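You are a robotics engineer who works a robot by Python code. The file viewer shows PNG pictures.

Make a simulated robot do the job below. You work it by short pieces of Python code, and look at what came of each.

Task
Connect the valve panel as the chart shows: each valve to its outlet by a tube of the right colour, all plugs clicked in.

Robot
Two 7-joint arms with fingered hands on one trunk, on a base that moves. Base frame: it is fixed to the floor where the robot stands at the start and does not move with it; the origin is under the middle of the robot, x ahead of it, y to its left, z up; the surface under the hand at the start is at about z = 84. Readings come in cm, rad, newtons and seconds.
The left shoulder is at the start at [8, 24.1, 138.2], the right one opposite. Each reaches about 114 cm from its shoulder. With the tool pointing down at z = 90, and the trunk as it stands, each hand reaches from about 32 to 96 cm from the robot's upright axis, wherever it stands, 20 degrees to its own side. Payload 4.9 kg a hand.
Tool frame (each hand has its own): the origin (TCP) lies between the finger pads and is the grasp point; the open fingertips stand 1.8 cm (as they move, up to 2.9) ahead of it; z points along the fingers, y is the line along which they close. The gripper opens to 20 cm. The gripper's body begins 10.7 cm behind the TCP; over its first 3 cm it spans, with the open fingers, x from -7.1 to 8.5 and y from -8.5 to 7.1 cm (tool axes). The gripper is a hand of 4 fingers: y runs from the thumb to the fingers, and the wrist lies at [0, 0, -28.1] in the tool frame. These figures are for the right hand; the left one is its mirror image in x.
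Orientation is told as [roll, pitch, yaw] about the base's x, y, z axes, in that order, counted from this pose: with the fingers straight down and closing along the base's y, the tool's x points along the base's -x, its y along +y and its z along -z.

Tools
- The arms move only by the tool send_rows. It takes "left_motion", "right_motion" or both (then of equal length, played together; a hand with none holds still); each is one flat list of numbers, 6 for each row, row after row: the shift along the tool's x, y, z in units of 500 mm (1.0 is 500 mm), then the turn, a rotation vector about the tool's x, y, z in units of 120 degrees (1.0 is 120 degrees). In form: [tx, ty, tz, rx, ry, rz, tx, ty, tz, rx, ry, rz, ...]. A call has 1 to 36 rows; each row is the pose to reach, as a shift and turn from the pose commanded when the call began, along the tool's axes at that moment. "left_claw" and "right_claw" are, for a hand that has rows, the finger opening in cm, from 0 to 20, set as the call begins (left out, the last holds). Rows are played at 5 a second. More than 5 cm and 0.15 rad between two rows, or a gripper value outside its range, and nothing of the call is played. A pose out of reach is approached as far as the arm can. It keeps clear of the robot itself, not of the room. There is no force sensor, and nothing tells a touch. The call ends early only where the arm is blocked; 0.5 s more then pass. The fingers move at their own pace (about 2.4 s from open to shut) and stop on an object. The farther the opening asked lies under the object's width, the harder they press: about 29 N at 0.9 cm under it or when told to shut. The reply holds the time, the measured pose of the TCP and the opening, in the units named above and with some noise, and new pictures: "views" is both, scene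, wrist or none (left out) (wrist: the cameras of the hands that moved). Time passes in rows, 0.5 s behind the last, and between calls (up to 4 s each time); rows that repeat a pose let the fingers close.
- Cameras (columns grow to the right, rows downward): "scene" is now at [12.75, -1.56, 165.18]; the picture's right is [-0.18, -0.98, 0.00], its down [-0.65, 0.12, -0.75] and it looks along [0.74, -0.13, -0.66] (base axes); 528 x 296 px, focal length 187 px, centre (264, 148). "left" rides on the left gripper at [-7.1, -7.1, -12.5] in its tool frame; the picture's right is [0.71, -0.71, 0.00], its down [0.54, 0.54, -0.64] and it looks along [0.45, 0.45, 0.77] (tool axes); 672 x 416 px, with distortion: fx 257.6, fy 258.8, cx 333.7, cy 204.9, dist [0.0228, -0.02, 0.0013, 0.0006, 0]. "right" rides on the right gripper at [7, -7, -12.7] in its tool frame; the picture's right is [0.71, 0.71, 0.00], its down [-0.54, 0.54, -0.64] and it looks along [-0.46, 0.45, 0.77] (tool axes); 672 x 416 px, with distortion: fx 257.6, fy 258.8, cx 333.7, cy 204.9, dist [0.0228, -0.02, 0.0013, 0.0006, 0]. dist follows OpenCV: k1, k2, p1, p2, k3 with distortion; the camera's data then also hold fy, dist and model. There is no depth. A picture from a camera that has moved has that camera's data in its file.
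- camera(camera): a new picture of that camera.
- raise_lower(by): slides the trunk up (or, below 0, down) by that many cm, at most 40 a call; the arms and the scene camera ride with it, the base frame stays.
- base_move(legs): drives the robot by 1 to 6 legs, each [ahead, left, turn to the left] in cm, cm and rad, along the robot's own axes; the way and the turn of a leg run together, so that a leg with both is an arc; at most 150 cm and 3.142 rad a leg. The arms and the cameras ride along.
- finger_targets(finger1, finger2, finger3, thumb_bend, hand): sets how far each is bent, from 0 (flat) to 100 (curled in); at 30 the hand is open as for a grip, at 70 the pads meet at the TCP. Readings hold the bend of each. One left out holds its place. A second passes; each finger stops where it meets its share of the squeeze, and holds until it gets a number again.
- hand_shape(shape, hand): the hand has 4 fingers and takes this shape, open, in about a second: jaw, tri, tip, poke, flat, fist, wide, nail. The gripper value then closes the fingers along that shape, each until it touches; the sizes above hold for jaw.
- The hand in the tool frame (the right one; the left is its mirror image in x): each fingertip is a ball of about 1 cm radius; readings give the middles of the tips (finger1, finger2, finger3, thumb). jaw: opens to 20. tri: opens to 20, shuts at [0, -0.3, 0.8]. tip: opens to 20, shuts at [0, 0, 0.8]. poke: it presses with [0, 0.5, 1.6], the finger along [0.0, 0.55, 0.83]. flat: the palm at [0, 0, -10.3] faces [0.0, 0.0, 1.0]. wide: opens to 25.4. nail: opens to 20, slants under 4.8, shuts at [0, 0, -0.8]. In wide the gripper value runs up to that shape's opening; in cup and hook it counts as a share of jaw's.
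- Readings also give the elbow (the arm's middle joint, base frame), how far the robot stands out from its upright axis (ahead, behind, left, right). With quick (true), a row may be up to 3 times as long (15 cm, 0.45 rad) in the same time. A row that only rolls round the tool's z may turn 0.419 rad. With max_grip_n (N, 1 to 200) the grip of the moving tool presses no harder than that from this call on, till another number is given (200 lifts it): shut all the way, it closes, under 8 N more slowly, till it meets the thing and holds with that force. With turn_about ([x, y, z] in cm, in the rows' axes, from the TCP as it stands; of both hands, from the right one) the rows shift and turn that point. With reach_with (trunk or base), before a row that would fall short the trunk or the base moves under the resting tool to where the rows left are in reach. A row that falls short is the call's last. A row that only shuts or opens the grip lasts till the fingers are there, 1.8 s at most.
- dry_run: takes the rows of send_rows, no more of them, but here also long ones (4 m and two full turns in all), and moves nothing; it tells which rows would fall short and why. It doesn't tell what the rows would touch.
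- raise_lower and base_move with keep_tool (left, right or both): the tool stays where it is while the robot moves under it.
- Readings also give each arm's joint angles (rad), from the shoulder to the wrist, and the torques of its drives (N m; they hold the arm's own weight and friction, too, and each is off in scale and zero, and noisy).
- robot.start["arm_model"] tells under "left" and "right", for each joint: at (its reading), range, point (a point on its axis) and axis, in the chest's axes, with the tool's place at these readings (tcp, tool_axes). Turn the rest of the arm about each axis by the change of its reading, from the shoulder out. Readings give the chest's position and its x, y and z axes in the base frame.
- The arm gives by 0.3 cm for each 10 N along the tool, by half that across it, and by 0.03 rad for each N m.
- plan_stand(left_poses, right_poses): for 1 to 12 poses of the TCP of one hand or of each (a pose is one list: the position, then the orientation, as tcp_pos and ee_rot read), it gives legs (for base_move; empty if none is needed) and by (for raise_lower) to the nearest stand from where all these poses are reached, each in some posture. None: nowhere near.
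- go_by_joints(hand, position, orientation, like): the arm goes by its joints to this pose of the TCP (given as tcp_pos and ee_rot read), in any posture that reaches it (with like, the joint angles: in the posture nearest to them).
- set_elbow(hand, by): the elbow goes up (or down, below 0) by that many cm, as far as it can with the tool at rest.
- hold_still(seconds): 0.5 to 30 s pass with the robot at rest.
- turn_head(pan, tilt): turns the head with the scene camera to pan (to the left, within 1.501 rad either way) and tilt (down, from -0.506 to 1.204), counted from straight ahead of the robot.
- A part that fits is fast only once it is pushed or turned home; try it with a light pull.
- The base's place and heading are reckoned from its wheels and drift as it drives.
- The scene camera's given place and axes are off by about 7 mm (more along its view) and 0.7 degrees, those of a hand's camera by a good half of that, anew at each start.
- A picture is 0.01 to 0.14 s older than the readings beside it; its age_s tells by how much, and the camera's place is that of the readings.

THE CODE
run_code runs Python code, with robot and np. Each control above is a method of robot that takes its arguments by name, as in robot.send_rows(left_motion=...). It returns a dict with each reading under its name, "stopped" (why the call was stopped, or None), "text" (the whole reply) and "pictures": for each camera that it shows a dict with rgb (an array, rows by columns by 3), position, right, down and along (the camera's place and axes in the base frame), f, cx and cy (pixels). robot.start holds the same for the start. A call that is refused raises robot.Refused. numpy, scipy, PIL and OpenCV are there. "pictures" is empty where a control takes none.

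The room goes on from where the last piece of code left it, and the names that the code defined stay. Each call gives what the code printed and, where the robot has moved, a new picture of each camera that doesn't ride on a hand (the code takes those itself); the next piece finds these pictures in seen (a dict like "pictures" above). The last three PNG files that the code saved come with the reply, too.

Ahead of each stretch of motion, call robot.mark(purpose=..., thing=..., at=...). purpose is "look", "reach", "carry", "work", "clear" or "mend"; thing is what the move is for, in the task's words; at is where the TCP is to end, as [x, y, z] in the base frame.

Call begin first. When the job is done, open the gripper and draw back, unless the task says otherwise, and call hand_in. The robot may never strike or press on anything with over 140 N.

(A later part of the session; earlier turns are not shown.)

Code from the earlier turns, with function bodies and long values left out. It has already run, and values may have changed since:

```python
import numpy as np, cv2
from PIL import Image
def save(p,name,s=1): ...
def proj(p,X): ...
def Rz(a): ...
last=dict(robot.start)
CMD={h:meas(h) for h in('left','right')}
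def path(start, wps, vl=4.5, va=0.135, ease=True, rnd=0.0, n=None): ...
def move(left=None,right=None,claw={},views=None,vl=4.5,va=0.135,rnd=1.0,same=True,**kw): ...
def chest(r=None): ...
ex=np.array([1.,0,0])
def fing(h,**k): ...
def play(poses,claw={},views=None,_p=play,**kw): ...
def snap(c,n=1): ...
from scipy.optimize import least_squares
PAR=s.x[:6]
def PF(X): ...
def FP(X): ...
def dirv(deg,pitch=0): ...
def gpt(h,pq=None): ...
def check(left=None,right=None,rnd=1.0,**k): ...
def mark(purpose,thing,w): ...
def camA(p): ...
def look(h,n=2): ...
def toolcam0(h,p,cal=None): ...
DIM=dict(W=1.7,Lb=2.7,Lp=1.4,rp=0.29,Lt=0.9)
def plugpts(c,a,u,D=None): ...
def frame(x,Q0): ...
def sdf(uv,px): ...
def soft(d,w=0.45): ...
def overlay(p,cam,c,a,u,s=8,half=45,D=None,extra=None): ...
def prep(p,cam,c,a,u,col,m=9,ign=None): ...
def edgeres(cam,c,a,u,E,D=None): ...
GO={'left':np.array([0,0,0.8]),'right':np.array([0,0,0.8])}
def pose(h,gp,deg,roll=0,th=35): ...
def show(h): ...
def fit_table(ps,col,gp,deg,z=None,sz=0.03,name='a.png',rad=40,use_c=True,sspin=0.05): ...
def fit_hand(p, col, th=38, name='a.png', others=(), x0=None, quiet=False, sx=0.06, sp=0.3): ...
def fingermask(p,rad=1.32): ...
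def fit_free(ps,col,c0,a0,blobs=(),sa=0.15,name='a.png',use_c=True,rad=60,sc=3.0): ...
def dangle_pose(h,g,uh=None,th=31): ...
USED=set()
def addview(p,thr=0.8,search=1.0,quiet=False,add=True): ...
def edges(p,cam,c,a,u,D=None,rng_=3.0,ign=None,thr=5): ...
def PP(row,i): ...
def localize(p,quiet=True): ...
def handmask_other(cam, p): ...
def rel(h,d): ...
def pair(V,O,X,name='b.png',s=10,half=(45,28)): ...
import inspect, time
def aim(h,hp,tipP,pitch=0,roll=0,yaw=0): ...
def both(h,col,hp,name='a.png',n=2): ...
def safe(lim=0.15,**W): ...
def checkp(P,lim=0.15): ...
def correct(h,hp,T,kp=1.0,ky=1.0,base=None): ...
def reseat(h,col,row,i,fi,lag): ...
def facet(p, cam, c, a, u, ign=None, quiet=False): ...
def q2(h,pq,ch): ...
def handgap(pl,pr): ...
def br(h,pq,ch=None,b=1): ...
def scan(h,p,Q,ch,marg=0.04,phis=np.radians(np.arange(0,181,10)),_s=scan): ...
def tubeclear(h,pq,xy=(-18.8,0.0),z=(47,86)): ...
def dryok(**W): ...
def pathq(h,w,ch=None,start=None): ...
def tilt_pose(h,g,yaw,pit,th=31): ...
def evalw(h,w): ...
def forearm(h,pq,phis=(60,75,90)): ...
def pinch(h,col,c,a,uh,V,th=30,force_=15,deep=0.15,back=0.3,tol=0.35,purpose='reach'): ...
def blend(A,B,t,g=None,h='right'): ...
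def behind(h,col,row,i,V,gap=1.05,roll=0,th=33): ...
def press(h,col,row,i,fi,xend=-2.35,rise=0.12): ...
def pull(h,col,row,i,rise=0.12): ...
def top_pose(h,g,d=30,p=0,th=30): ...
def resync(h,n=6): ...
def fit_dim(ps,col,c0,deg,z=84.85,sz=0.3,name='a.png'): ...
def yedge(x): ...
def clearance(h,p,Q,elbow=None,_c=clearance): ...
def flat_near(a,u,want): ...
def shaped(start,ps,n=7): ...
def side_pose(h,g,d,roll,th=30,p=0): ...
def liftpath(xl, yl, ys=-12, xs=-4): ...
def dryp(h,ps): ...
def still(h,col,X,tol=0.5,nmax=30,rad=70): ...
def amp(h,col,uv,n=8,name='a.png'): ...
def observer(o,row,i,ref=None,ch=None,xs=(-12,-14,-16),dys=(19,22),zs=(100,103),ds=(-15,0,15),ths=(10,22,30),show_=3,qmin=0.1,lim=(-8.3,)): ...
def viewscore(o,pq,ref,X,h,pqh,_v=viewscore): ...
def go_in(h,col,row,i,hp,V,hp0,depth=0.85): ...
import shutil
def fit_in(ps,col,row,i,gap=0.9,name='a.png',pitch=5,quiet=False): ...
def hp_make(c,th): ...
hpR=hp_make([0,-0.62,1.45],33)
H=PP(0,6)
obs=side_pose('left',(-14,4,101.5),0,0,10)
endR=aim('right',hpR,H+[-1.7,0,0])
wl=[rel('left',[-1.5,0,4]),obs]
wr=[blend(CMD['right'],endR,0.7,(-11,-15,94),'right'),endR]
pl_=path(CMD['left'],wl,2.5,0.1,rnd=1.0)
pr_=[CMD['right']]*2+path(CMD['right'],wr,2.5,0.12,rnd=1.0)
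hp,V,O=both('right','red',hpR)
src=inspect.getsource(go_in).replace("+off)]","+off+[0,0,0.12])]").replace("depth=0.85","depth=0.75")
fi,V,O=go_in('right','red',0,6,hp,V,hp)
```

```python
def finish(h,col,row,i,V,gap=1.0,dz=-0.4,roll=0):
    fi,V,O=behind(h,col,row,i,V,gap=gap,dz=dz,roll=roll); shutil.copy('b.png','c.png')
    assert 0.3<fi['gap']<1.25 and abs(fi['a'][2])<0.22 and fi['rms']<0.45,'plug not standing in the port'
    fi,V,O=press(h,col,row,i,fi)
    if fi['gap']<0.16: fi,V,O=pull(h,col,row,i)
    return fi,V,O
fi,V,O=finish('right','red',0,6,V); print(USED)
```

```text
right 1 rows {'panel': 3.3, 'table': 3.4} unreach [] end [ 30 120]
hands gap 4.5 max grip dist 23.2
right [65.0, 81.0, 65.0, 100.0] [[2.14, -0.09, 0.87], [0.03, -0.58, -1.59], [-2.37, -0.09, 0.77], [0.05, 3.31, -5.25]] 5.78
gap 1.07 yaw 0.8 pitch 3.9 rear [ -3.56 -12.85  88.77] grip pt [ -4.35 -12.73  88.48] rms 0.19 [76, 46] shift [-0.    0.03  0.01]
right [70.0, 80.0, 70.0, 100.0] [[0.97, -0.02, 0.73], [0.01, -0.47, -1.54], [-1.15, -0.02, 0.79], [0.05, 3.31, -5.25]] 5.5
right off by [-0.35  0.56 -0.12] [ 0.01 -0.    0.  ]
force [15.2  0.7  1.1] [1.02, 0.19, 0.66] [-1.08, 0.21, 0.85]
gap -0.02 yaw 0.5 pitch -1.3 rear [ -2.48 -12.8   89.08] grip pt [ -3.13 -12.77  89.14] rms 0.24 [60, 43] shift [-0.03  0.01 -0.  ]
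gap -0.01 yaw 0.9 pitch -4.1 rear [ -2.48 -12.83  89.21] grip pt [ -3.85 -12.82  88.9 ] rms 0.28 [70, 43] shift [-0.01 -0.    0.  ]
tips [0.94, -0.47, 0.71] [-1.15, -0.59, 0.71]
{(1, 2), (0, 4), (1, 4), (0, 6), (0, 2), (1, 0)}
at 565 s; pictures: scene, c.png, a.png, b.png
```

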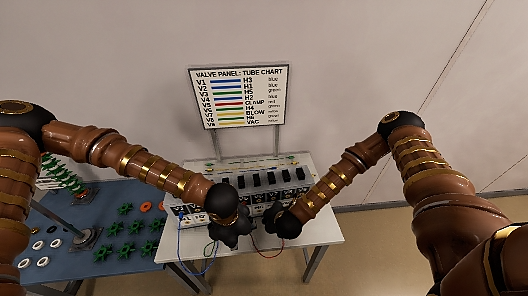

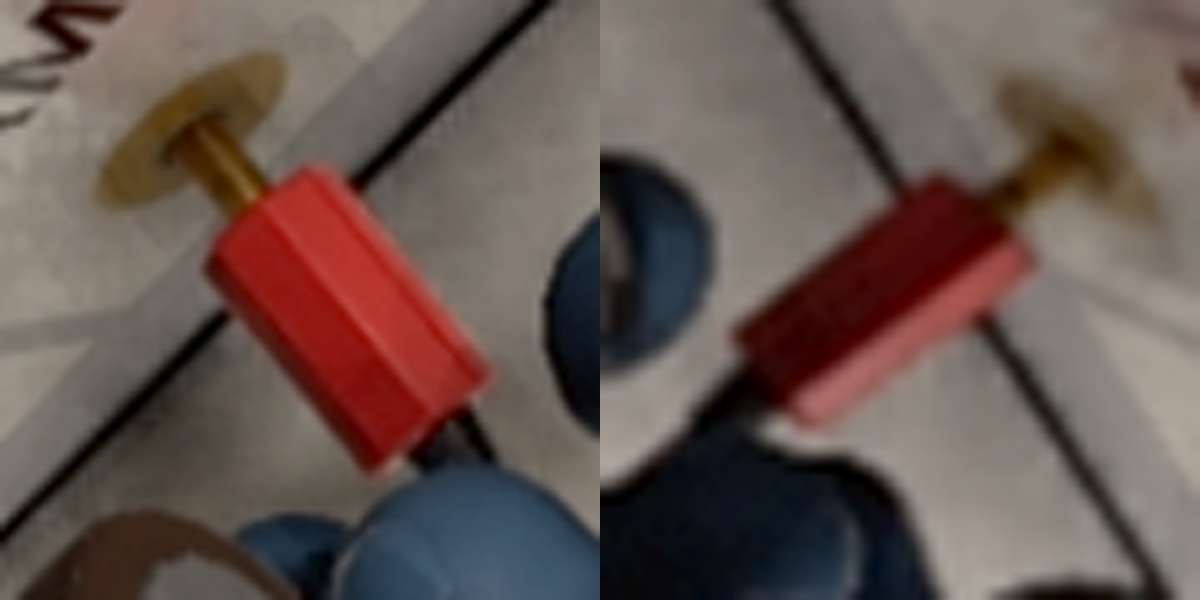

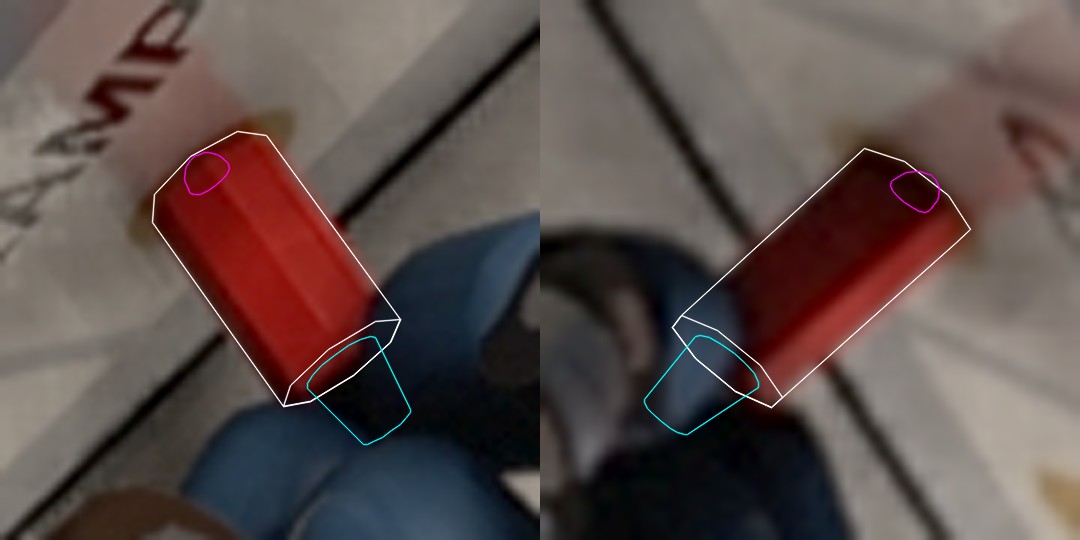

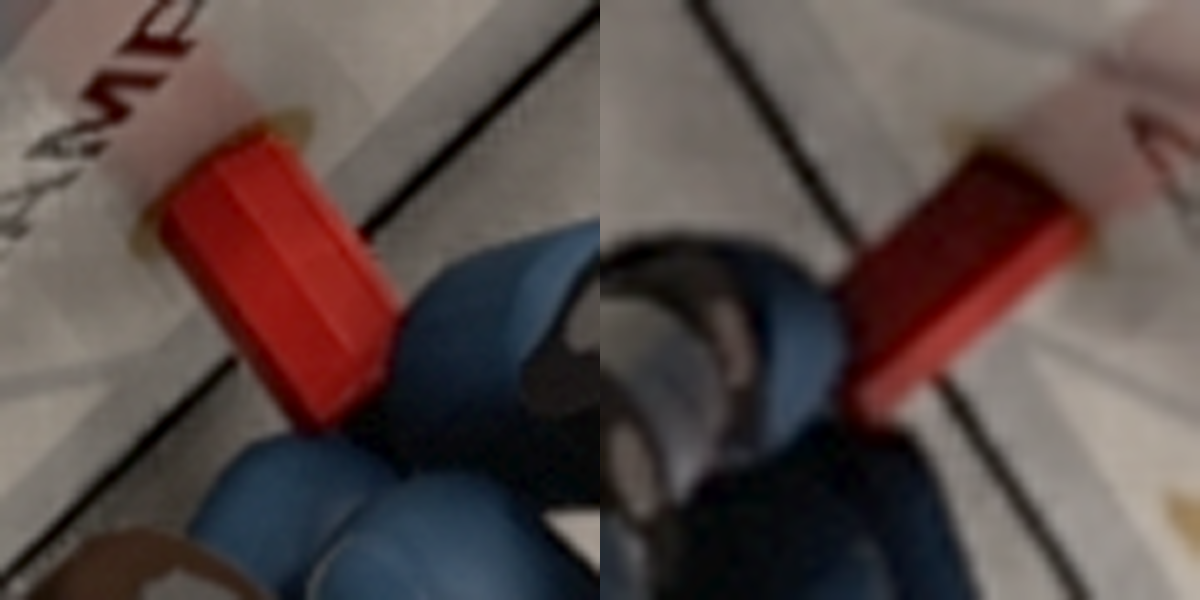

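```python
import time
S=snap('scene',2); save(S,'s.png',2)
V=look('right'); save(V,'r.png',1.5)
O=look('left'); save(O,'l.png',1.5)
show('left');show('right')
print(last.keys() if isinstance(last,dict) else last)
print(chest())
import dis
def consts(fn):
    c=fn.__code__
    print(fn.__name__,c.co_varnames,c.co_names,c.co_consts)
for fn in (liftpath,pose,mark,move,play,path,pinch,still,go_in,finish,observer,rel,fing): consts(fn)
```

```text
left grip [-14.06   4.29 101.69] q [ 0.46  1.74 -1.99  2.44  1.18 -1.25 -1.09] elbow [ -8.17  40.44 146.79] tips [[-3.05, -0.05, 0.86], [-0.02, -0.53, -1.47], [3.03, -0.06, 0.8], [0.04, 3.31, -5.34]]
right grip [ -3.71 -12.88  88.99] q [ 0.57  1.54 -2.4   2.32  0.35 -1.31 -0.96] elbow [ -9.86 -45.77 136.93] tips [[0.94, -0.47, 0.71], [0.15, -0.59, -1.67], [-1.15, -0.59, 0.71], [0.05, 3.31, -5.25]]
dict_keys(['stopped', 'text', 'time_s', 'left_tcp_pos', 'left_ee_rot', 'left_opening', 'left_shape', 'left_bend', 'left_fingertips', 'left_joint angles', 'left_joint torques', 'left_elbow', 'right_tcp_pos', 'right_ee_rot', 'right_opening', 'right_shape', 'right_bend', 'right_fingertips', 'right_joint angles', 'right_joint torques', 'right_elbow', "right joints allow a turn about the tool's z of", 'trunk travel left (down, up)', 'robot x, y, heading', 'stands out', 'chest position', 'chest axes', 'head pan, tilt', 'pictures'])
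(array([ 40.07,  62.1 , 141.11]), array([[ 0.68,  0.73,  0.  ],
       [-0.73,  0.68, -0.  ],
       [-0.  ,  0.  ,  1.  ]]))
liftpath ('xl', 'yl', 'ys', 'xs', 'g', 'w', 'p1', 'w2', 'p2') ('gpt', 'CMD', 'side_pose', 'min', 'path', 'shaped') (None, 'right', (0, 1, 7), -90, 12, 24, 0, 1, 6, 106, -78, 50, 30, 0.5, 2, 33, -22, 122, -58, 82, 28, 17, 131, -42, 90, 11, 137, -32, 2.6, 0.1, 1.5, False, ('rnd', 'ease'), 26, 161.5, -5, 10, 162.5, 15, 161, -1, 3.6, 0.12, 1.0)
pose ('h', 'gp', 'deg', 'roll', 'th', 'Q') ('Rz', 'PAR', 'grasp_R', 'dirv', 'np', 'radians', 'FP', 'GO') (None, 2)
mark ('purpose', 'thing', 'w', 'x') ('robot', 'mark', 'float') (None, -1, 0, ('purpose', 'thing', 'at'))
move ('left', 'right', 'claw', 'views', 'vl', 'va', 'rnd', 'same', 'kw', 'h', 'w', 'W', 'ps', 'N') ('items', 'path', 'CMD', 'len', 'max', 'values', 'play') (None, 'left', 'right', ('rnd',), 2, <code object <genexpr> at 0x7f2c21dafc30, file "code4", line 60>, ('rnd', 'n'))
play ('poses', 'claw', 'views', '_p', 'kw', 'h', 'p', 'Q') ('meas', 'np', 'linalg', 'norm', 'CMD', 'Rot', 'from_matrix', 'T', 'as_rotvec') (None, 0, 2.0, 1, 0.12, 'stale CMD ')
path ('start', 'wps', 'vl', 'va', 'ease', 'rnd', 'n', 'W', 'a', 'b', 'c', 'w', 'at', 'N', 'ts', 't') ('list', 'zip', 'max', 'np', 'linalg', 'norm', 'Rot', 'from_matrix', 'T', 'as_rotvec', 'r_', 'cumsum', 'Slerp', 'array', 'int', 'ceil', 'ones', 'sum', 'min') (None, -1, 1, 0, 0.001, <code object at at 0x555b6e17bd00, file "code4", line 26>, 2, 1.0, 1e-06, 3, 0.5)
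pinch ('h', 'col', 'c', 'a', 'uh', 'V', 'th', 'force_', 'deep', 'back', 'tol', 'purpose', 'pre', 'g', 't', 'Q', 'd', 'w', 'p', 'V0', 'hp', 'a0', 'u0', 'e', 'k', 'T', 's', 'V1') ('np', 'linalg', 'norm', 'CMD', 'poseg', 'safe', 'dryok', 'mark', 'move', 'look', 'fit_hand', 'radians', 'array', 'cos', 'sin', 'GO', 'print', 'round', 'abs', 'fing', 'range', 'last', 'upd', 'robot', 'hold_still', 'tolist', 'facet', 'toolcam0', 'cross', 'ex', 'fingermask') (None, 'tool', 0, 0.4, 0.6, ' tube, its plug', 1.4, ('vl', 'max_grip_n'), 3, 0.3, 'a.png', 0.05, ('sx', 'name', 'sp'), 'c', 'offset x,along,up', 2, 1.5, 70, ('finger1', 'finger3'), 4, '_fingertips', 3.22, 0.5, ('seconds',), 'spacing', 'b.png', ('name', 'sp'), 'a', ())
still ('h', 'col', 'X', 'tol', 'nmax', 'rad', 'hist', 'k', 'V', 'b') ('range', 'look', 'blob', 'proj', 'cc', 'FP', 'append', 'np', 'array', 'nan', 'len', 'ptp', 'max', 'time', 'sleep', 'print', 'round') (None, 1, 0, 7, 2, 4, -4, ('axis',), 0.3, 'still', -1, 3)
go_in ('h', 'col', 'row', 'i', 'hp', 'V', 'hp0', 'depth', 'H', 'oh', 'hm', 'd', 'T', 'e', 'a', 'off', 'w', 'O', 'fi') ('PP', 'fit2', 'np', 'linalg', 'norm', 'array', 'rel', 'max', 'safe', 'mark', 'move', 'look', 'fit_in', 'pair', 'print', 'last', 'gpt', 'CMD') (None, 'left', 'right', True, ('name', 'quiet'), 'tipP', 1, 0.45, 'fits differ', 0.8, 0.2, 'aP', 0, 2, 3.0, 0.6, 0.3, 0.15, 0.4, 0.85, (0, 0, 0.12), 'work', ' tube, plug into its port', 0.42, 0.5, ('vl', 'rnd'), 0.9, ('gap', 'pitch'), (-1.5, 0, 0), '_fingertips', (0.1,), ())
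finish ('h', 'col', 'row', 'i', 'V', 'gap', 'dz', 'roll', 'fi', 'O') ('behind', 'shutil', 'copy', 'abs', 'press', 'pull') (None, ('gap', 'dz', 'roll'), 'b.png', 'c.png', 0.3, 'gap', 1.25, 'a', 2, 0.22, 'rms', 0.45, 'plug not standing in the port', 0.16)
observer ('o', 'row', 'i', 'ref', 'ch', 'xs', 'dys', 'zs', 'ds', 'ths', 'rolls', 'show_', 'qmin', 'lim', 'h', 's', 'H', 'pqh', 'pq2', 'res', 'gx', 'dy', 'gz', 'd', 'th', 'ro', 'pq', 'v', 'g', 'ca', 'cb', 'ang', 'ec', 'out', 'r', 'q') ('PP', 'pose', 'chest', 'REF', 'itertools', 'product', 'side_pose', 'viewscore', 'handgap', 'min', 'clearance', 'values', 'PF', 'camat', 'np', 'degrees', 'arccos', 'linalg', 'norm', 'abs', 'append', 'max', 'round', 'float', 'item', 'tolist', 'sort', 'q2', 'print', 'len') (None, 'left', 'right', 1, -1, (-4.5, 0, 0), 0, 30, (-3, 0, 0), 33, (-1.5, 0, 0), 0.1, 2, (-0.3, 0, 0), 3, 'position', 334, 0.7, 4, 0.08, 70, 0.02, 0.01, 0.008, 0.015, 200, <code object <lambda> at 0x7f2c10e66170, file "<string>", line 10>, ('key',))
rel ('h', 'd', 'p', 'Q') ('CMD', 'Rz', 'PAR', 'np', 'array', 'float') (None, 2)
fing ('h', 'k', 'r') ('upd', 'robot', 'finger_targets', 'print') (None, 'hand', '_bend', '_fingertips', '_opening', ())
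at 565 s; pictures: s.png, r.png, l.png
```

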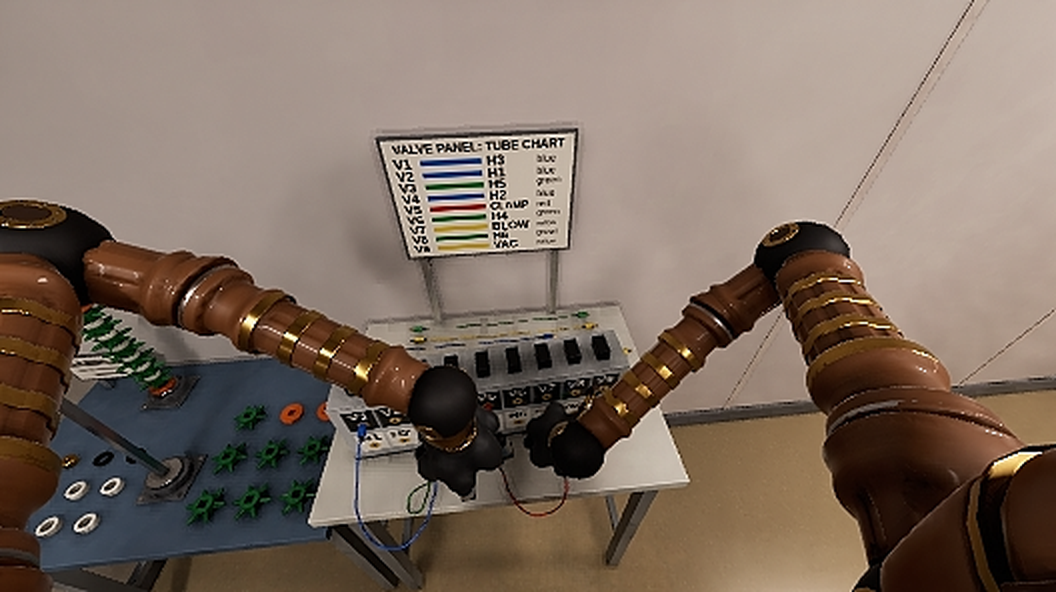

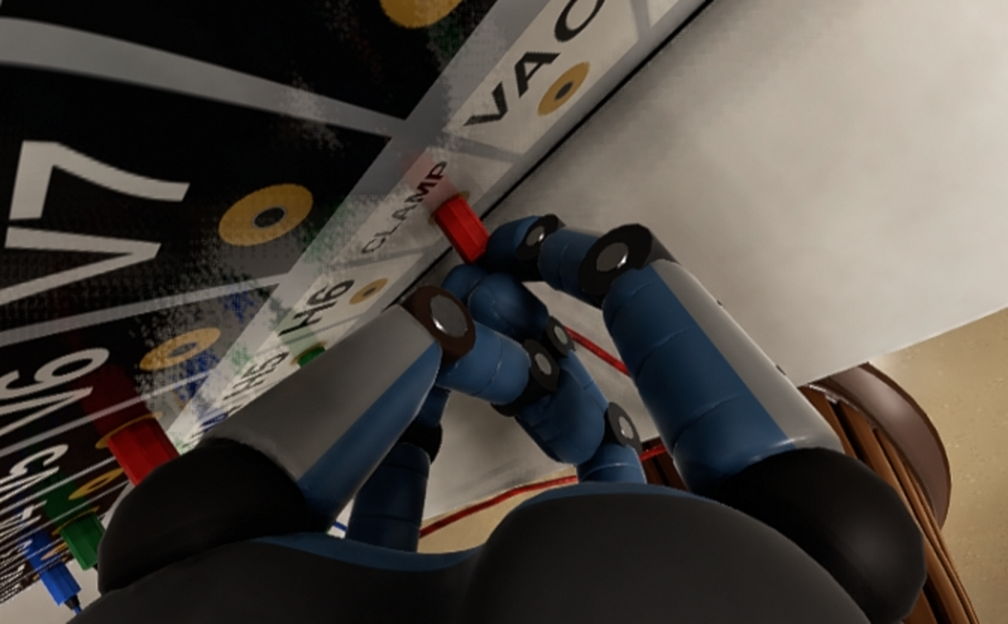

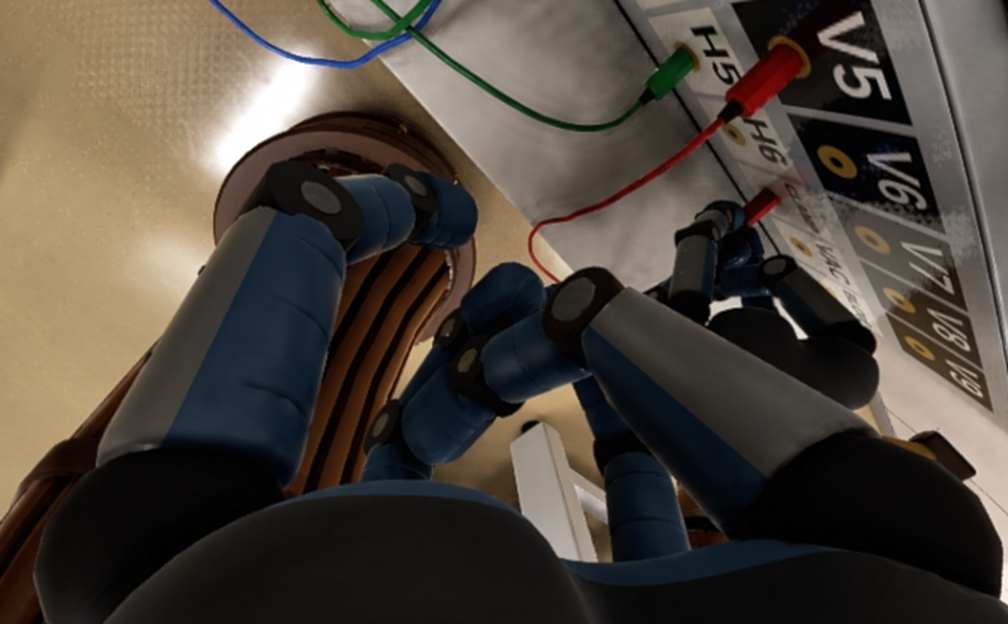

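```python
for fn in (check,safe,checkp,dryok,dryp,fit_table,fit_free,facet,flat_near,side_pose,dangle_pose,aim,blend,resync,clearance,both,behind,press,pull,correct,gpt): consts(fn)
W=[rel('right',(-1,0,5)),pose('right',(-3,-16,116),-25,0,25),pose('right',(18,-28,116),-75,0,20),pose('right',(19.5,-34.5,90),-92,0,20)]
print(check(right=W)); print(dryok(right=W))
for th in (20,10,0):
    pq=pose('right',(19.4,-36.4,85.2),-93,0,th); print(th,clearance('right',*pq))
```

```text
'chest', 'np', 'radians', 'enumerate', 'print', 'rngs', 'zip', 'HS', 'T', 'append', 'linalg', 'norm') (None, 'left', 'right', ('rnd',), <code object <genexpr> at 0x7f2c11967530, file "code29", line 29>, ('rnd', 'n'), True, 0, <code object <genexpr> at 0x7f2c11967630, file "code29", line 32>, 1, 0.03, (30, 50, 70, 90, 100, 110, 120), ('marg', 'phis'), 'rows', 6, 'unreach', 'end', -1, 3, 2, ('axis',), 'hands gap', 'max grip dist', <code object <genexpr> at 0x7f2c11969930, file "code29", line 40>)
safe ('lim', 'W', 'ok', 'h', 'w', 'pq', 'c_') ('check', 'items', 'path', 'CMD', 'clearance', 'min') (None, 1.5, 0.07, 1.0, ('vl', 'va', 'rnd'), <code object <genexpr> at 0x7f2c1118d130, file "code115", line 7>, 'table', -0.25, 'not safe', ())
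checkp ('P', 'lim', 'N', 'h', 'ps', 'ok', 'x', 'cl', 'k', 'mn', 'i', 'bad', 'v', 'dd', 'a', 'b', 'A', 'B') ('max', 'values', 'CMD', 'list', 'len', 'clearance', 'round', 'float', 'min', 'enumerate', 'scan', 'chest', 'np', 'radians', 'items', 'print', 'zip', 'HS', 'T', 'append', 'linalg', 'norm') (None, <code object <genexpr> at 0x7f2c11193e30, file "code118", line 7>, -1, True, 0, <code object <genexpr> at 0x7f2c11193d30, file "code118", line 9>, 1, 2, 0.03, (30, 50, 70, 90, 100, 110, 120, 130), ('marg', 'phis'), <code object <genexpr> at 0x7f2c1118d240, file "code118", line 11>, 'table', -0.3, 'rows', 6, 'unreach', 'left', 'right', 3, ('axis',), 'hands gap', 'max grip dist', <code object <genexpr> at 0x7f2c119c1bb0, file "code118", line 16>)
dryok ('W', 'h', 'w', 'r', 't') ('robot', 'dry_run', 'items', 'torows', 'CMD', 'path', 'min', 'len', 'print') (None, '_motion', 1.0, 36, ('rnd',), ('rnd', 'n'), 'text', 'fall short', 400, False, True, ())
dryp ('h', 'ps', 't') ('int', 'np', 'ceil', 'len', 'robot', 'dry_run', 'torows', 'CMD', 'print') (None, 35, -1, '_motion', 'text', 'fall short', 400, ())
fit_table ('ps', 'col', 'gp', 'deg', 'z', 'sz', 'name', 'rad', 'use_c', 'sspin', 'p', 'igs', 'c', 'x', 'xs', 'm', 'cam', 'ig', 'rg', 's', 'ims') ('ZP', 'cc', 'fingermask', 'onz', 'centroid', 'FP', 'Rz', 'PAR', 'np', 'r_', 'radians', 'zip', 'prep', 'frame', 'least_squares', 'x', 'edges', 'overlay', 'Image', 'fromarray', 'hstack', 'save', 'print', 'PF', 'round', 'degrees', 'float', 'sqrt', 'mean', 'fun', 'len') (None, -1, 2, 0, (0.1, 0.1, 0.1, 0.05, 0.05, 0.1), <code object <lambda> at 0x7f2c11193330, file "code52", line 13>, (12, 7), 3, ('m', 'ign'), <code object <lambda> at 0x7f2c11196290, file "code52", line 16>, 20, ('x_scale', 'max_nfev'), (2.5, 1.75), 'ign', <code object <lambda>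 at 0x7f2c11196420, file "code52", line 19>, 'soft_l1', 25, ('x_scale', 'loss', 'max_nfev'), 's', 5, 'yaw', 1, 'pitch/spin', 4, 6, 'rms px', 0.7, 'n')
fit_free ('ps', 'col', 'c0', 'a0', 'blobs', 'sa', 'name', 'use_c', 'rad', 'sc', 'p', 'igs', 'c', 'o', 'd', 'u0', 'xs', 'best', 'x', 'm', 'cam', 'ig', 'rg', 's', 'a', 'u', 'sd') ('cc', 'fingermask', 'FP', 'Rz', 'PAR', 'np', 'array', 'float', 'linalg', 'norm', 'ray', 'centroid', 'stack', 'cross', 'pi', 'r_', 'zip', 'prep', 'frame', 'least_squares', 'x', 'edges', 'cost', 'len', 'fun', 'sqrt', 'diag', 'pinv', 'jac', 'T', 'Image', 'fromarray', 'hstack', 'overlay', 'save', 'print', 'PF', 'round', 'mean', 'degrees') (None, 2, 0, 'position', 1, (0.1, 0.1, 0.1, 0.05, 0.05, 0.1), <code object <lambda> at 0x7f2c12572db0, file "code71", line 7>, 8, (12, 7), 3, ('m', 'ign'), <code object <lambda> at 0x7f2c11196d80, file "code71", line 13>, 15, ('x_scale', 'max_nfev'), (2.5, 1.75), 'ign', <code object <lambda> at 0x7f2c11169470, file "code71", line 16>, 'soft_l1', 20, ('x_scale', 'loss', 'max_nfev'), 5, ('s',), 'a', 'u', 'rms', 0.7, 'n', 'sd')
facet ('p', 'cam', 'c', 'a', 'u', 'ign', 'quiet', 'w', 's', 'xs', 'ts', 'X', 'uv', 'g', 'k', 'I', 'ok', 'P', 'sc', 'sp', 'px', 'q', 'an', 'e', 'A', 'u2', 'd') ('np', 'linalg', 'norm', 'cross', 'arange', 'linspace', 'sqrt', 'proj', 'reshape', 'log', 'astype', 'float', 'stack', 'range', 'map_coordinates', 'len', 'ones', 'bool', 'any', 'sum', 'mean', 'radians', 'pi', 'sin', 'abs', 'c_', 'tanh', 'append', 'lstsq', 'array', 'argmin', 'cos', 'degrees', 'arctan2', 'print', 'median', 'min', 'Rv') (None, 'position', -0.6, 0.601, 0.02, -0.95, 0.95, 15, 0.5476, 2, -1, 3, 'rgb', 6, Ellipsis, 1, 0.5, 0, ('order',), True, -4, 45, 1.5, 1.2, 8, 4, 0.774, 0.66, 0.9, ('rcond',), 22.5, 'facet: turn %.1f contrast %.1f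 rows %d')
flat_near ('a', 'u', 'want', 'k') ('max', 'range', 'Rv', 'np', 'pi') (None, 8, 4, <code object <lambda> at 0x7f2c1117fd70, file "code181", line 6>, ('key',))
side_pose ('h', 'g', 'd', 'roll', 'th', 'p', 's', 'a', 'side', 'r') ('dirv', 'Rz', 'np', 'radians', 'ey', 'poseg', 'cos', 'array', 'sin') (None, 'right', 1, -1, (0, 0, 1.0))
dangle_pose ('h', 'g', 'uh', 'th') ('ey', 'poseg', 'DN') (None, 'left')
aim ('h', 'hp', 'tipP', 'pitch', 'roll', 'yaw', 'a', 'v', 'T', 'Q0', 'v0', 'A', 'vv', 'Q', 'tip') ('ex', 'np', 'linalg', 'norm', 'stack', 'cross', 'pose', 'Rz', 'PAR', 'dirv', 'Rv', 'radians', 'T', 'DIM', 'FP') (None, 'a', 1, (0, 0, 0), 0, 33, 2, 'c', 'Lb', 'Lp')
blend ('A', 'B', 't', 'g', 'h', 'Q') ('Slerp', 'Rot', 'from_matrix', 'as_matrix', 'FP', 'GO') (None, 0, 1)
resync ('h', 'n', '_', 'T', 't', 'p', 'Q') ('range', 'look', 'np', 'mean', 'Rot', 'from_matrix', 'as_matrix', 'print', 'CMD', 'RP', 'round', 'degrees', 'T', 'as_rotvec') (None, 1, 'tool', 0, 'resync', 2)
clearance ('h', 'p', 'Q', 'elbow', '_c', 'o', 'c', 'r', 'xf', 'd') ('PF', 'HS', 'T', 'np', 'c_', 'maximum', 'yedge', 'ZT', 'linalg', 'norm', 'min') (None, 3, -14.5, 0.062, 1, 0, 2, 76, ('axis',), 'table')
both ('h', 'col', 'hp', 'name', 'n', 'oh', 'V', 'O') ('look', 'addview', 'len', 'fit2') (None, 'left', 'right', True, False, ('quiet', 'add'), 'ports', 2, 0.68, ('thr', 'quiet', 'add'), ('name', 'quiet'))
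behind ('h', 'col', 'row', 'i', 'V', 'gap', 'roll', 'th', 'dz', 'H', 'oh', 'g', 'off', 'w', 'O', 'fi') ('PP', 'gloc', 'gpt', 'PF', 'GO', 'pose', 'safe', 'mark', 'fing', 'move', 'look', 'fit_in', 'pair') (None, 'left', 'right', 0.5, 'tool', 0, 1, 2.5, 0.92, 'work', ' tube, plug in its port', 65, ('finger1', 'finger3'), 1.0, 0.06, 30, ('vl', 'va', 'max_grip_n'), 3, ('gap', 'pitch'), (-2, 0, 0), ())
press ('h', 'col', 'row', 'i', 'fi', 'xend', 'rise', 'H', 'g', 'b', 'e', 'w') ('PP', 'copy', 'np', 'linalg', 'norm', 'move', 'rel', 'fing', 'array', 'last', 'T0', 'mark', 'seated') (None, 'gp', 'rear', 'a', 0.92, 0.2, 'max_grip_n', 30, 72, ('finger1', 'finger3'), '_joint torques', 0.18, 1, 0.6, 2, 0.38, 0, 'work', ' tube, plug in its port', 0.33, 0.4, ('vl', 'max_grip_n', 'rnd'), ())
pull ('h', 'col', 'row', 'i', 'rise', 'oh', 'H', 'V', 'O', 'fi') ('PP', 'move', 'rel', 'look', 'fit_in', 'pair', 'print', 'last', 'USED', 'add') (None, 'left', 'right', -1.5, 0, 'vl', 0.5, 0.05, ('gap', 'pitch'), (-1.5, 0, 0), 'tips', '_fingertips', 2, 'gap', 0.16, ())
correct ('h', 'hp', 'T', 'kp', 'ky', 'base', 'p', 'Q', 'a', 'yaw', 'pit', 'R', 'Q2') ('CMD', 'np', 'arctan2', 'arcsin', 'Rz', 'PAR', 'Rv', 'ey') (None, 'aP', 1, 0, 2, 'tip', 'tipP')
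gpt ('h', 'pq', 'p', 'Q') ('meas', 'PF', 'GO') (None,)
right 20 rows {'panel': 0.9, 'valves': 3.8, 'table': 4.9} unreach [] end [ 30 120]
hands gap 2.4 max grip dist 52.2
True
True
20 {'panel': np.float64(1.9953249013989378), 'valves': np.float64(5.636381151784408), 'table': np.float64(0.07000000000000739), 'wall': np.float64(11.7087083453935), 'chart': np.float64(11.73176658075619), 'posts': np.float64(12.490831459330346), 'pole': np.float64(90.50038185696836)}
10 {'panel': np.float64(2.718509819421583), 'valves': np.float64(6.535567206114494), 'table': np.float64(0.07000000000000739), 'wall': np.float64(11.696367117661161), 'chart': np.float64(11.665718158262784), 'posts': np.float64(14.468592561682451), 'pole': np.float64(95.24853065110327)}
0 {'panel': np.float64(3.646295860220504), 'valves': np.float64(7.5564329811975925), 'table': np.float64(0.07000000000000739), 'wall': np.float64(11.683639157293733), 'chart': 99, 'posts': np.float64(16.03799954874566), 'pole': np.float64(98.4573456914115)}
at 565 s; pictures: scene
```

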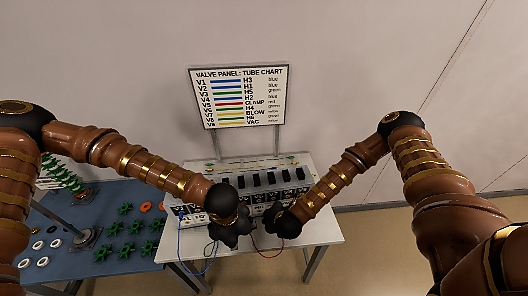

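```python
mark('clear','red tube, plug in CLAMP',W[:1])
fing('right',finger1=67,finger3=67)
mark('reach','yellow tube, its plug',W)
move(right=W)
resync('right')
V=look('right'); save(V,'r.png',1.5)
ft=fit_table([V],'yellow',(19.3,-39,84.72),-93,z=84.72)
print(ft.keys() if isinstance(ft,dict) else ft)
```

```text
right [67.0, 81.0, 67.0, 100.0] [[1.84, 0.0, 0.73], [0.15, -0.59, -1.67], [-1.71, -0.03, 0.82], [0.05, 3.31, -5.25]] 5.74
right off by [ 0.11 -0.22 -0.18] [-0.01 -0.01  0.  ]
resync right [ 0.09  0.08 -0.13] [-0.2 -0.3  0. ]
yellow [ 19.21 -39.03  84.72] yaw -96.8 pitch/spin [-0.2  6.9] rms px 0.28 n 130
(array([ 19.21, -39.03,  84.72]), np.float64(-96.76068920473482))
at 572 s; pictures: scene, r.png, a.png
```

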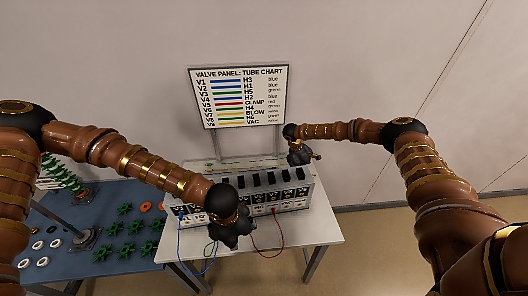

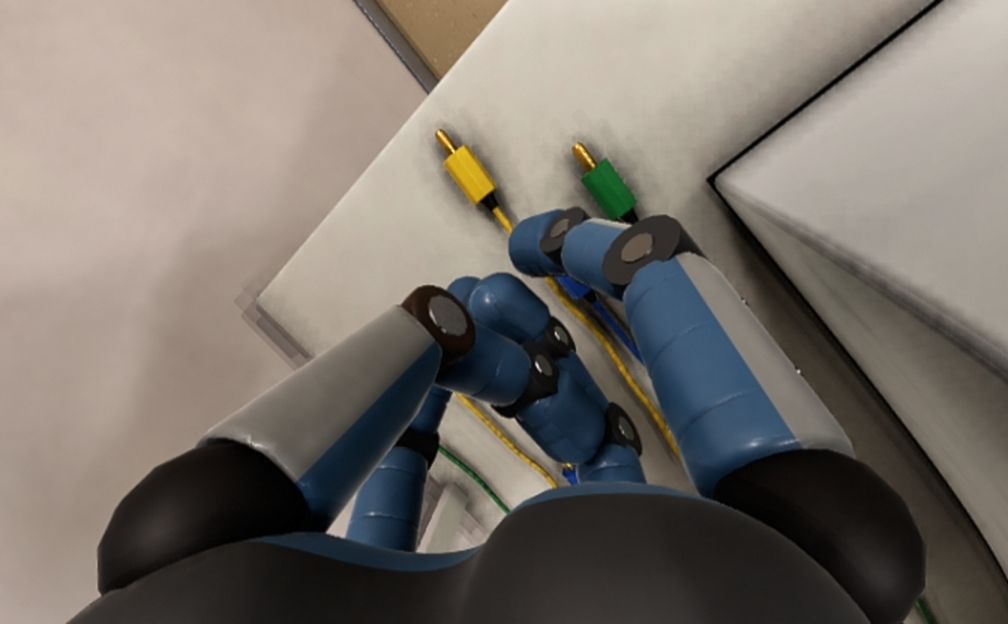

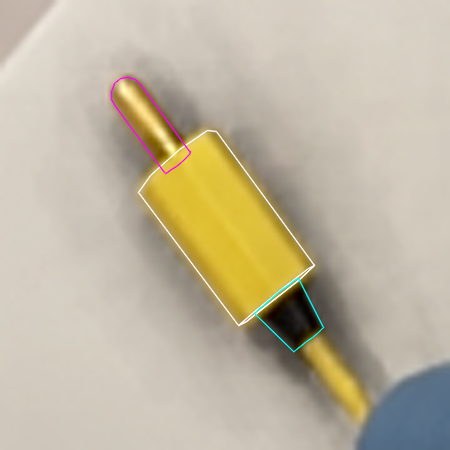

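```python
def forkpush(col,c,deg,th=20,xe=None,dirn=None,go=True):
    h='right'
    a=dirv(deg); g0=np.array(c)-a*2.6; g0[2]=85.2
    if dirn is None: dirn=deg
    b=dirv(dirn)
    t=(yedge(g0[0])+0.15-g0[1])/b[1]
    for _ in range(3): t=(yedge((g0+b*t)[0])+0.15-g0[1])/b[1]
    g1=g0+b*t
    w1=[pose(h,g0+[0,0,1.6],deg,0,th),pose(h,g0,deg,0,th)]
    w2=[pose(h,g1,(deg+dirn)/2,0,th)]
    print('fork',g0,'->',g1)
    if not (safe(right=w1+w2) and dryok(right=w1+w2)): return None
    if not go: return g1
    mark('reach',col+' tube, its plug',w1)
    fing(h,finger1=69.2,finger3=69.2)
    move(right=w1,vl=1.6,rnd=0.6)
    mark('work',col+' tube, slide its plug to the table edge',w2)
    move(right=w2,vl=1.0)
    return g1
c,deg=ft
g1=forkpush('yellow',c,deg,dirn=-92)
V=look('right'); save(V,'r.png',1.5); show('right')
```

```text
fork [ 19.52 -36.45  85.2 ] -> [ 19.28 -43.11  85.2 ]
right 4 rows {'panel': 2.2, 'valves': 5.3, 'table': 0.1} unreach [] end [ 30 120]
hands gap 34.5 max grip dist 59.8
right grip [ 19.74 -34.56  89.82] q [ 0.63  1.47 -2.    1.34  1.31 -1.38 -0.71] elbow [-10.81 -46.71 134.98] tips [[1.84, 0.0, 0.73], [0.14, -0.52, -1.49], [-1.71, -0.03, 0.82], [0.05, 3.31, -5.25]]
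at 572 s; pictures: r.png
```

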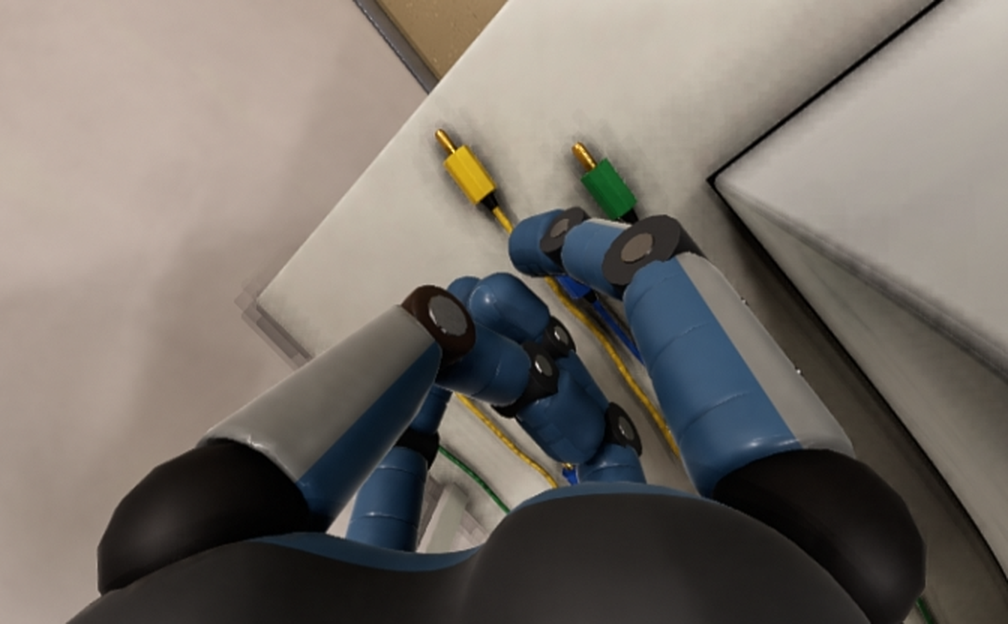

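```python
def dec(fn):
    out=[]
    for i in dis.get_instructions(fn):
        if i.opname in('RESUME','PRECALL','CACHE','PUSH_NULL','KW_NAMES','COPY_FREE_VARS','MAKE_CELL','EXTENDED_ARG'): continue
        o=i.opname
        if o.startswith('LOAD_'): out.append(i.argrepr.replace('NULL + ','').replace('NULL|self + ','.')[:30] if o!='LOAD_ATTR' else '.'+i.argrepr.replace('NULL|self + ',''))
        elif o.startswith('STORE_') and o!='STORE_SUBSCR': out.append('=>'+i.argrepr+';')
        elif o=='CALL': out.append('call%d'%i.arg)
        elif o in('BINARY_OP','COMPARE_OP'): out.append(i.argrepr)
        elif o=='BINARY_SUBSCR': out.append('[]')
        elif 'JUMP' in o: out.append(o.replace('POP_JUMP_','').replace('FORWARD_','').lower())
        elif o=='POP_TOP': out.append(';')
        else: out.append(o.lower().replace('build_','b')+(str(i.arg) if o.startswith('BUILD') else ''))
    print(fn.__name__,':',' '.join(out))
dec(safe); dec(check); dec(dryok)
```

```text
safe : check + NULL () bmap0 W dict_merge call_function_ex =>ok; W .items + NULL|self call0 get_iter for_iter unpack_sequence =>h, w; path + NULL CMD h [] w 1.5 0.07 1.0 ('vl', 'va', 'rnd') call_kw get_iter for_iter =>pq; clearance + NULL h blist1 pq list_extend call_intrinsic_1 call_function_ex =>c_, ok; min + NULL <code object <genexpr> at 0x7f make_function c_ .items + NULL|self call0 get_iter call0 call1 lim > copy to_bool if_false ; c_ 'table' [] -0.25 > &= =>ok; jump_backward end_for ; jump_backward end_for ; ok to_bool if_true  'not safe' call0 raise_varargs return_const
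check : 'left' left btuple2 'right' right btuple2 btuple2 get_iter h w swap bmap0 swap get_iter for_iter unpack_sequence =>h, w; w if_not_none jump_backward h, w map_add jump_backward end_for ; =>W; =>h; =>w; W .items + NULL|self call0 get_iter h w swap bmap0 swap get_iter for_iter unpack_sequence =>h, w; h path + NULL CMD h [] w, rnd ('rnd',) call_kw map_add jump_backward end_for ; =>ps; =>h; =>w; max + NULL <code object <genexpr> at 0x7f make_function ps .values + NULL|self call0 get_iter call0 call1 =>N; CMD get_iter h swap bmap0 swap get_iter for_iter =>h, h; h, W contains_op if_false path + NULL CMD h [] W, h [] rnd, N ('rnd', 'n') call_kw jump_forward CMD h [] blist1 N * map_add jump_backward end_for ; =>ps; =>h; True =>ok; W get_iter for_iter =>h; ps, h [] get_iter x swap blist0 swap get_iter for_iter =>x; clearance + NULL h blist1 x list_extend call_intrinsic_1 call_function_ex list_append jump_backward end_for ; =>cl; =>x; cl 0 [] get_iter k swap bmap0 swap get_iter for_iter =>k; k round + NULL float + NULL min + NULL k btuple1 <code object <genexpr> at 0x7f make_function set_function_attribute cl get_iter call0 call1 call1 1 call2 map_add jump_backward end_for ; =>mn; =>k; ps, h [] get_iter x swap blist0 swap get_iter for_iter =>x; scan + NULL h blist1 x list_extend chest + NULL call0 list_append call_intrinsic_1 0.03 np .radians + NULL|self blist0 (30, 50, 70, 90, 100, 110, 120 list_extend call1 ('marg', 'phis') bconst_key_map2 call_function_ex list_append jump_backward end_for ; =>sc; =>x; enumerate + NULL sc call1 get_iter i s swap blist0 swap get_iter for_iter unpack_sequence =>i, s; s to_bool if_false jump_backward i list_append jump_backward end_for ; =>bad; =>i; =>s; ok bad to_bool unary_not &= =>ok; print + NULL h, N 'rows' mn .items + NULL|self call0 get_iter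 k v swap bmap0 swap get_iter for_iter unpack_sequence =>k; =>v; v 6 bool(<) if_true jump_backward k v map_add jump_backward end_for ; swap =>v; =>k; 'unreach' bad 'end' rngs + NULL sc -1 [] call1 call8 ; jump_backward end_for ; blist0 =>dd; zip + NULL ps 'left' [] ps 'right' [] call2 get_iter for_iter unpack_sequence =>a; =>b; a 0 [] HS 'left' [] None None bslice2 None 3 bslice2 btuple2 [] a 1 [] .T @ + =>A; b 0 [] HS 'right' [] None None bslice2 None 3 bslice2 btuple2 [] b 1 [] .T @ + =>B; dd .append + NULL|self np .linalg .norm + NULL|self A None None bslice2 None btuple2 [] B None [] - 2 ('axis',) call_kw HS 'left' [] None None bslice2 3 btuple2 [] None None bslice2 None btuple2 [] - HS 'right' [] None None bslice2 3 btuple2 [] None [] - .min + NULL|self call0 call1 ; jump_backward end_for ; print + NULL 'hands gap' round + NULL min + NULL dd call1 1 call2 'max grip dist' round + NULL max + NULL <code object <genexpr> at 0x7f make_function zip + NULL ps 'left' [] ps 'right' [] call2 get_iter call0 call1 1 call2 call4 ; ok copy to_bool if_false ; min + NULL dd call1 2 > return_value swap ; swap =>w; =>h; reraise swap ; swap =>w; =>h; reraise swap ; swap =>h; reraise swap ; swap =>x; reraise swap ; swap =>k; reraise swap ; swap =>x; reraise swap ; swap =>s; =>i; reraise swap ; swap =>v; =>k; reraise
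dryok : robot .dry_run () bmap0 W .items + NULL|self call0 get_iter h w swap bmap0 swap get_iter for_iter unpack_sequence =>h, w; h '_motion' + torows + NULL CMD h [] path + NULL CMD h [] w 1.0 min + NULL 36 len + NULL path + NULL CMD h [] w 1.0 ('rnd',) call_kw call1 call2 ('rnd', 'n') call_kw call2 map_add jump_backward end_for ; swap =>w; =>h; dict_merge call_function_ex =>r, r; 'text' [] =>t; 'fall short' t contains_op if_false print + NULL t None 400 binary_slice call1 ; return_const return_const swap ; swap =>w; =>h; reraise
at 572 s; pictures: none, as the robot has not moved
```

```python
def forkpush(col,c,deg,th=20,dirn=None,go=True):
    h='right'
    a=dirv(deg); g0=np.array(c)-a*2.6; g0[2]=85.2
    if dirn is None: dirn=deg
    b=dirv(dirn)
    t=(yedge(g0[0])+0.15-g0[1])/b[1]
    for _ in range(3): t=(yedge((g0+b*t)[0])+0.15-g0[1])/b[1]
    g1=g0+b*t
    w1=[pose(h,g0+[0,0,1.6],deg,0,th),pose(h,g0,deg,0,th)]
    w2=[pose(h,g1,(deg+dirn)/2,0,th)]
    print('fork',g0,'->',g1)
    safe(right=w1+w2); assert dryok(right=w1+w2)
    if not go: return g1
    mark('reach',col+' tube, its plug',w1)
    fing(h,finger1=69.2,finger3=69.2)
    move(right=w1,vl=1.6,rnd=0.6)
    mark('work',col+' tube, slide its plug to the table edge',w2)
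    move(right=w2,vl=1.0)
    return g1
g1=forkpush('yellow',c,deg,dirn=-92)
V=look('right'); save(V,'r.png',1.5); show('right')
for fn in (pinch,liftpath,shaped,still): dec(fn)
```

```text
fork [ 19.52 -36.45  85.2 ] -> [ 19.28 -43.11  85.2 ]
right 4 rows {'panel': 2.2, 'valves': 5.3, 'table': 0.1} unreach [] end [ 30 120]
hands gap 34.5 max grip dist 59.8
right [69.0, 81.0, 69.0, 100.0] [[1.28, 0.0, 0.84], [0.13, -0.61, -1.45], [-1.11, -0.1, 0.67], [0.05, 3.31, -5.25]] 5.62
right off by [ 0.01 -0.27  0.17] [ 0.01 -0.   -0.  ]
right off by [-0.01 -0.36 -0.05] [ 0.  0. -0.]
right grip [ 19.54 -43.37  85.15] q [ 0.7   1.41 -2.04  1.23  1.29 -1.3  -0.81] elbow [-12.94 -49.4  132.38] tips [[1.12, 0.0, 0.74], [-0.01, -0.57, -1.62], [-1.2, -0.05, 0.81], [0.05, 3.31, -5.25]]
pinch : c, a back * - =>g, uh; a, uh a @ * - =>uh, uh; np .linalg .norm + NULL|self uh call1 / =>uh; V 'tool' [] unpack_sequence =>t, Q; CMD h [] 0 [] t - =>d; np .linalg .norm + NULL|self d call1 0.4 bool(<) if_false d jump_forward d 0 * =>d; poseg + NULL h, g uh, pre * + a, uh th call5 poseg + NULL h, g uh, deep * - a, uh th call5 blist2 =>w; w get_iter p Q swap blist0 swap get_iter for_iter unpack_sequence =>p; =>Q; p 0.6 d * + Q btuple2 list_append jump_backward end_for ; =>w; =>p; =>Q; safe + NULL () bmap0 h w bmap1 dict_merge call_function_ex ; dryok + NULL () bmap0 h w bmap1 dict_merge call_function_ex to_bool if_true  raise_varargs mark + NULL purpose, col ' tube, its plug' + w call3 ; move + NULL () bmap0 h w bmap1 dict_merge 1.4 force_ ('vl', 'max_grip_n') bconst_key_map2 dict_merge call_function_ex ; look + NULL h 3 call2 =>V0; fit_hand + NULL V0 col, th 0.3 'a.png' 0.05 ('sx', 'name', 'sp') call_kw =>hp; np .radians + NULL|self th call1 =>t; np .array + NULL|self 0 np .cos + NULL|self t call1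 unary_negative np .sin + NULL|self t call1 blist3 call1 =>a0; np .array + NULL|self 0 np .sin + NULL|self t call1 unary_negative np .cos + NULL|self t call1 unary_negative blist3 call1 =>u0; hp 'c' [] GO h [] a0 back * + u0 deep * + - =>e; print + NULL 'offset x,along,up' e 0 [] .round + NULL|self 2 call1 e a0 @ .round + NULL|self 2 call1 e u0 @ .round + NULL|self 2 call1 call4 ; abs + NULL e 0 [] call1 0.6 bool(>) if_true abs + NULL e a0 @ call1 tol bool(>) if_true abs + NULL e u0 @ call1 tol bool(>) if_false np .linalg .norm + NULL|self e call1 1.5 bool(<) if_true  raise_varargs CMD h [] unpack_sequence =>p; =>Q; move + NULL () bmap0 h p Q e @ + Q btuple2 blist1 bmap1 dict_merge call_function_ex ; fing + NULL h 70 70 ('finger1', 'finger3') call_kw ; range + NULL 4 call1 get_iter for_iter =>k; np .array + NULL|self last h '_fingertips' + [] call1 =>T; np .linalg .norm + NULL|self T 0 [] T 2 [] - call1 =>s; s 3.22 bool(<) if_false ; jump_forward upd + NULL robot .hold_still + NULL|self 0.5 ('seconds',) call_kw call1 ; jump_backward end_for ; print + NULL 'spacing' round + NULL s 2 call2 T .tolist + NULL|self call0 call3 ; look + NULL h 3 call2 =>V1; fit_hand + NULL V1 col, th 'b.png' 0.05 ('name', 'sp') call_kw =>hp; facet + NULL V1 toolcam0 + NULL h V1 call2 hp 'c' [] hp 'a' [] np .cross + NULL|self hp 'a' [] ex call2 fingermask + NULL V1 call1 call6 ; hp return_value swap ; swap =>Q; =>p; reraise
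liftpath : gpt + NULL 'right' CMD 'right' [] call2 =>g; side_pose + NULL 'right' g blist0 (0, 1, 7) list_extend + -90 12 24 call5 side_pose + NULL 'right' g 0 [] 1 + g 1 [] 6 + 106 btuple3 -78 50 30 call5 side_pose + NULL 'right' 0.5 g 0 [] xl + * 2 + min + NULL yl 33 - -22 call2 122 btuple3 -58 82 call4 side_pose + NULL 'right' min + NULL xl 2 + 28 call2 yl 17 - 131 btuple3 -42 90 call4 side_pose + NULL 'right' min + NULL xl 2 + 28 call2 yl 11 - 137 btuple3 -32 90 call4 blist5 =>w; path + NULL CMD 'right' [] w 2.6 0.1 1.5 False ('rnd', 'ease') call_kw =>p1; side_pose + NULL 'right' min + NULL xl 26 call2 0.5 yl 11 - ys + * 161.5 btuple3 -5 90 call4 side_pose + NULL 'right' 10 ys 162.5 btuple3 15 90 call4 side_pose + NULL 'right' xs, ys 161 btuple3 30 90 call4 blist3 =>w2; path + NULL w -1 [] w2 3.6 0.12 1.0 False ('rnd', 'ease') call_kw =>p2; shaped + NULL CMD 'right' [] p1, p2 + call2 return_value
shaped : start blist1 n 1 - * list + NULL ps call1 + ps -1 [] blist1 n 1 - * + =>P; blist0 =>out; range + NULL len + NULL ps call1 n + 1 - call1 get_iter for_iter =>k; P, k k, n + binary_slice =>S_, out; .append + NULL|self np .mean + NULL|self S_ get_iter s swap blist0 swap get_iter for_iter =>s, s; 0 [] list_append jump_backward end_for ; swap =>s; 0 call2 Rot .from_matrix + NULL|self S_ get_iter s swap blist0 swap get_iter for_iter =>s, s; 1 [] list_append jump_backward end_for ; swap =>s; call1 .mean + NULL|self call0 .as_matrix + NULL|self call0 btuple2 call1 ; jump_backward end_for ; out return_value swap ; swap =>s; reraise swap ; swap =>s; reraise
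still : blist0 =>hist; range + NULL nmax call1 get_iter for_iter =>k; look + NULL h 1 call2 =>V; blob + NULL V, col proj + NULL cc + NULL V call1 FP + NULL X call1 call2 0 [] rad 7 call5 =>b, hist; .append + NULL|self b if_not_none np .array + NULL|self np .nan blist1 2 * call1 jump_forward b call1 ; len + NULL hist call1 4 bool(>=) if_false np .ptp + NULL|self np .array + NULL|self hist -4 None binary_slice call1 0 ('axis',) call_kw .max + NULL|self call0 tol bool(<) if_false ; jump_forward time .sleep + NULL|self 0.3 call1 ; jump_backward end_for ; print + NULL 'still' k np .round + NULL|self hist 0 [] 1 call2 np .round + NULL|self hist -1 [] 1 call2 call4 ; look + NULL h 3 call2 return_value
at 577 s; pictures: scene, r.png
```

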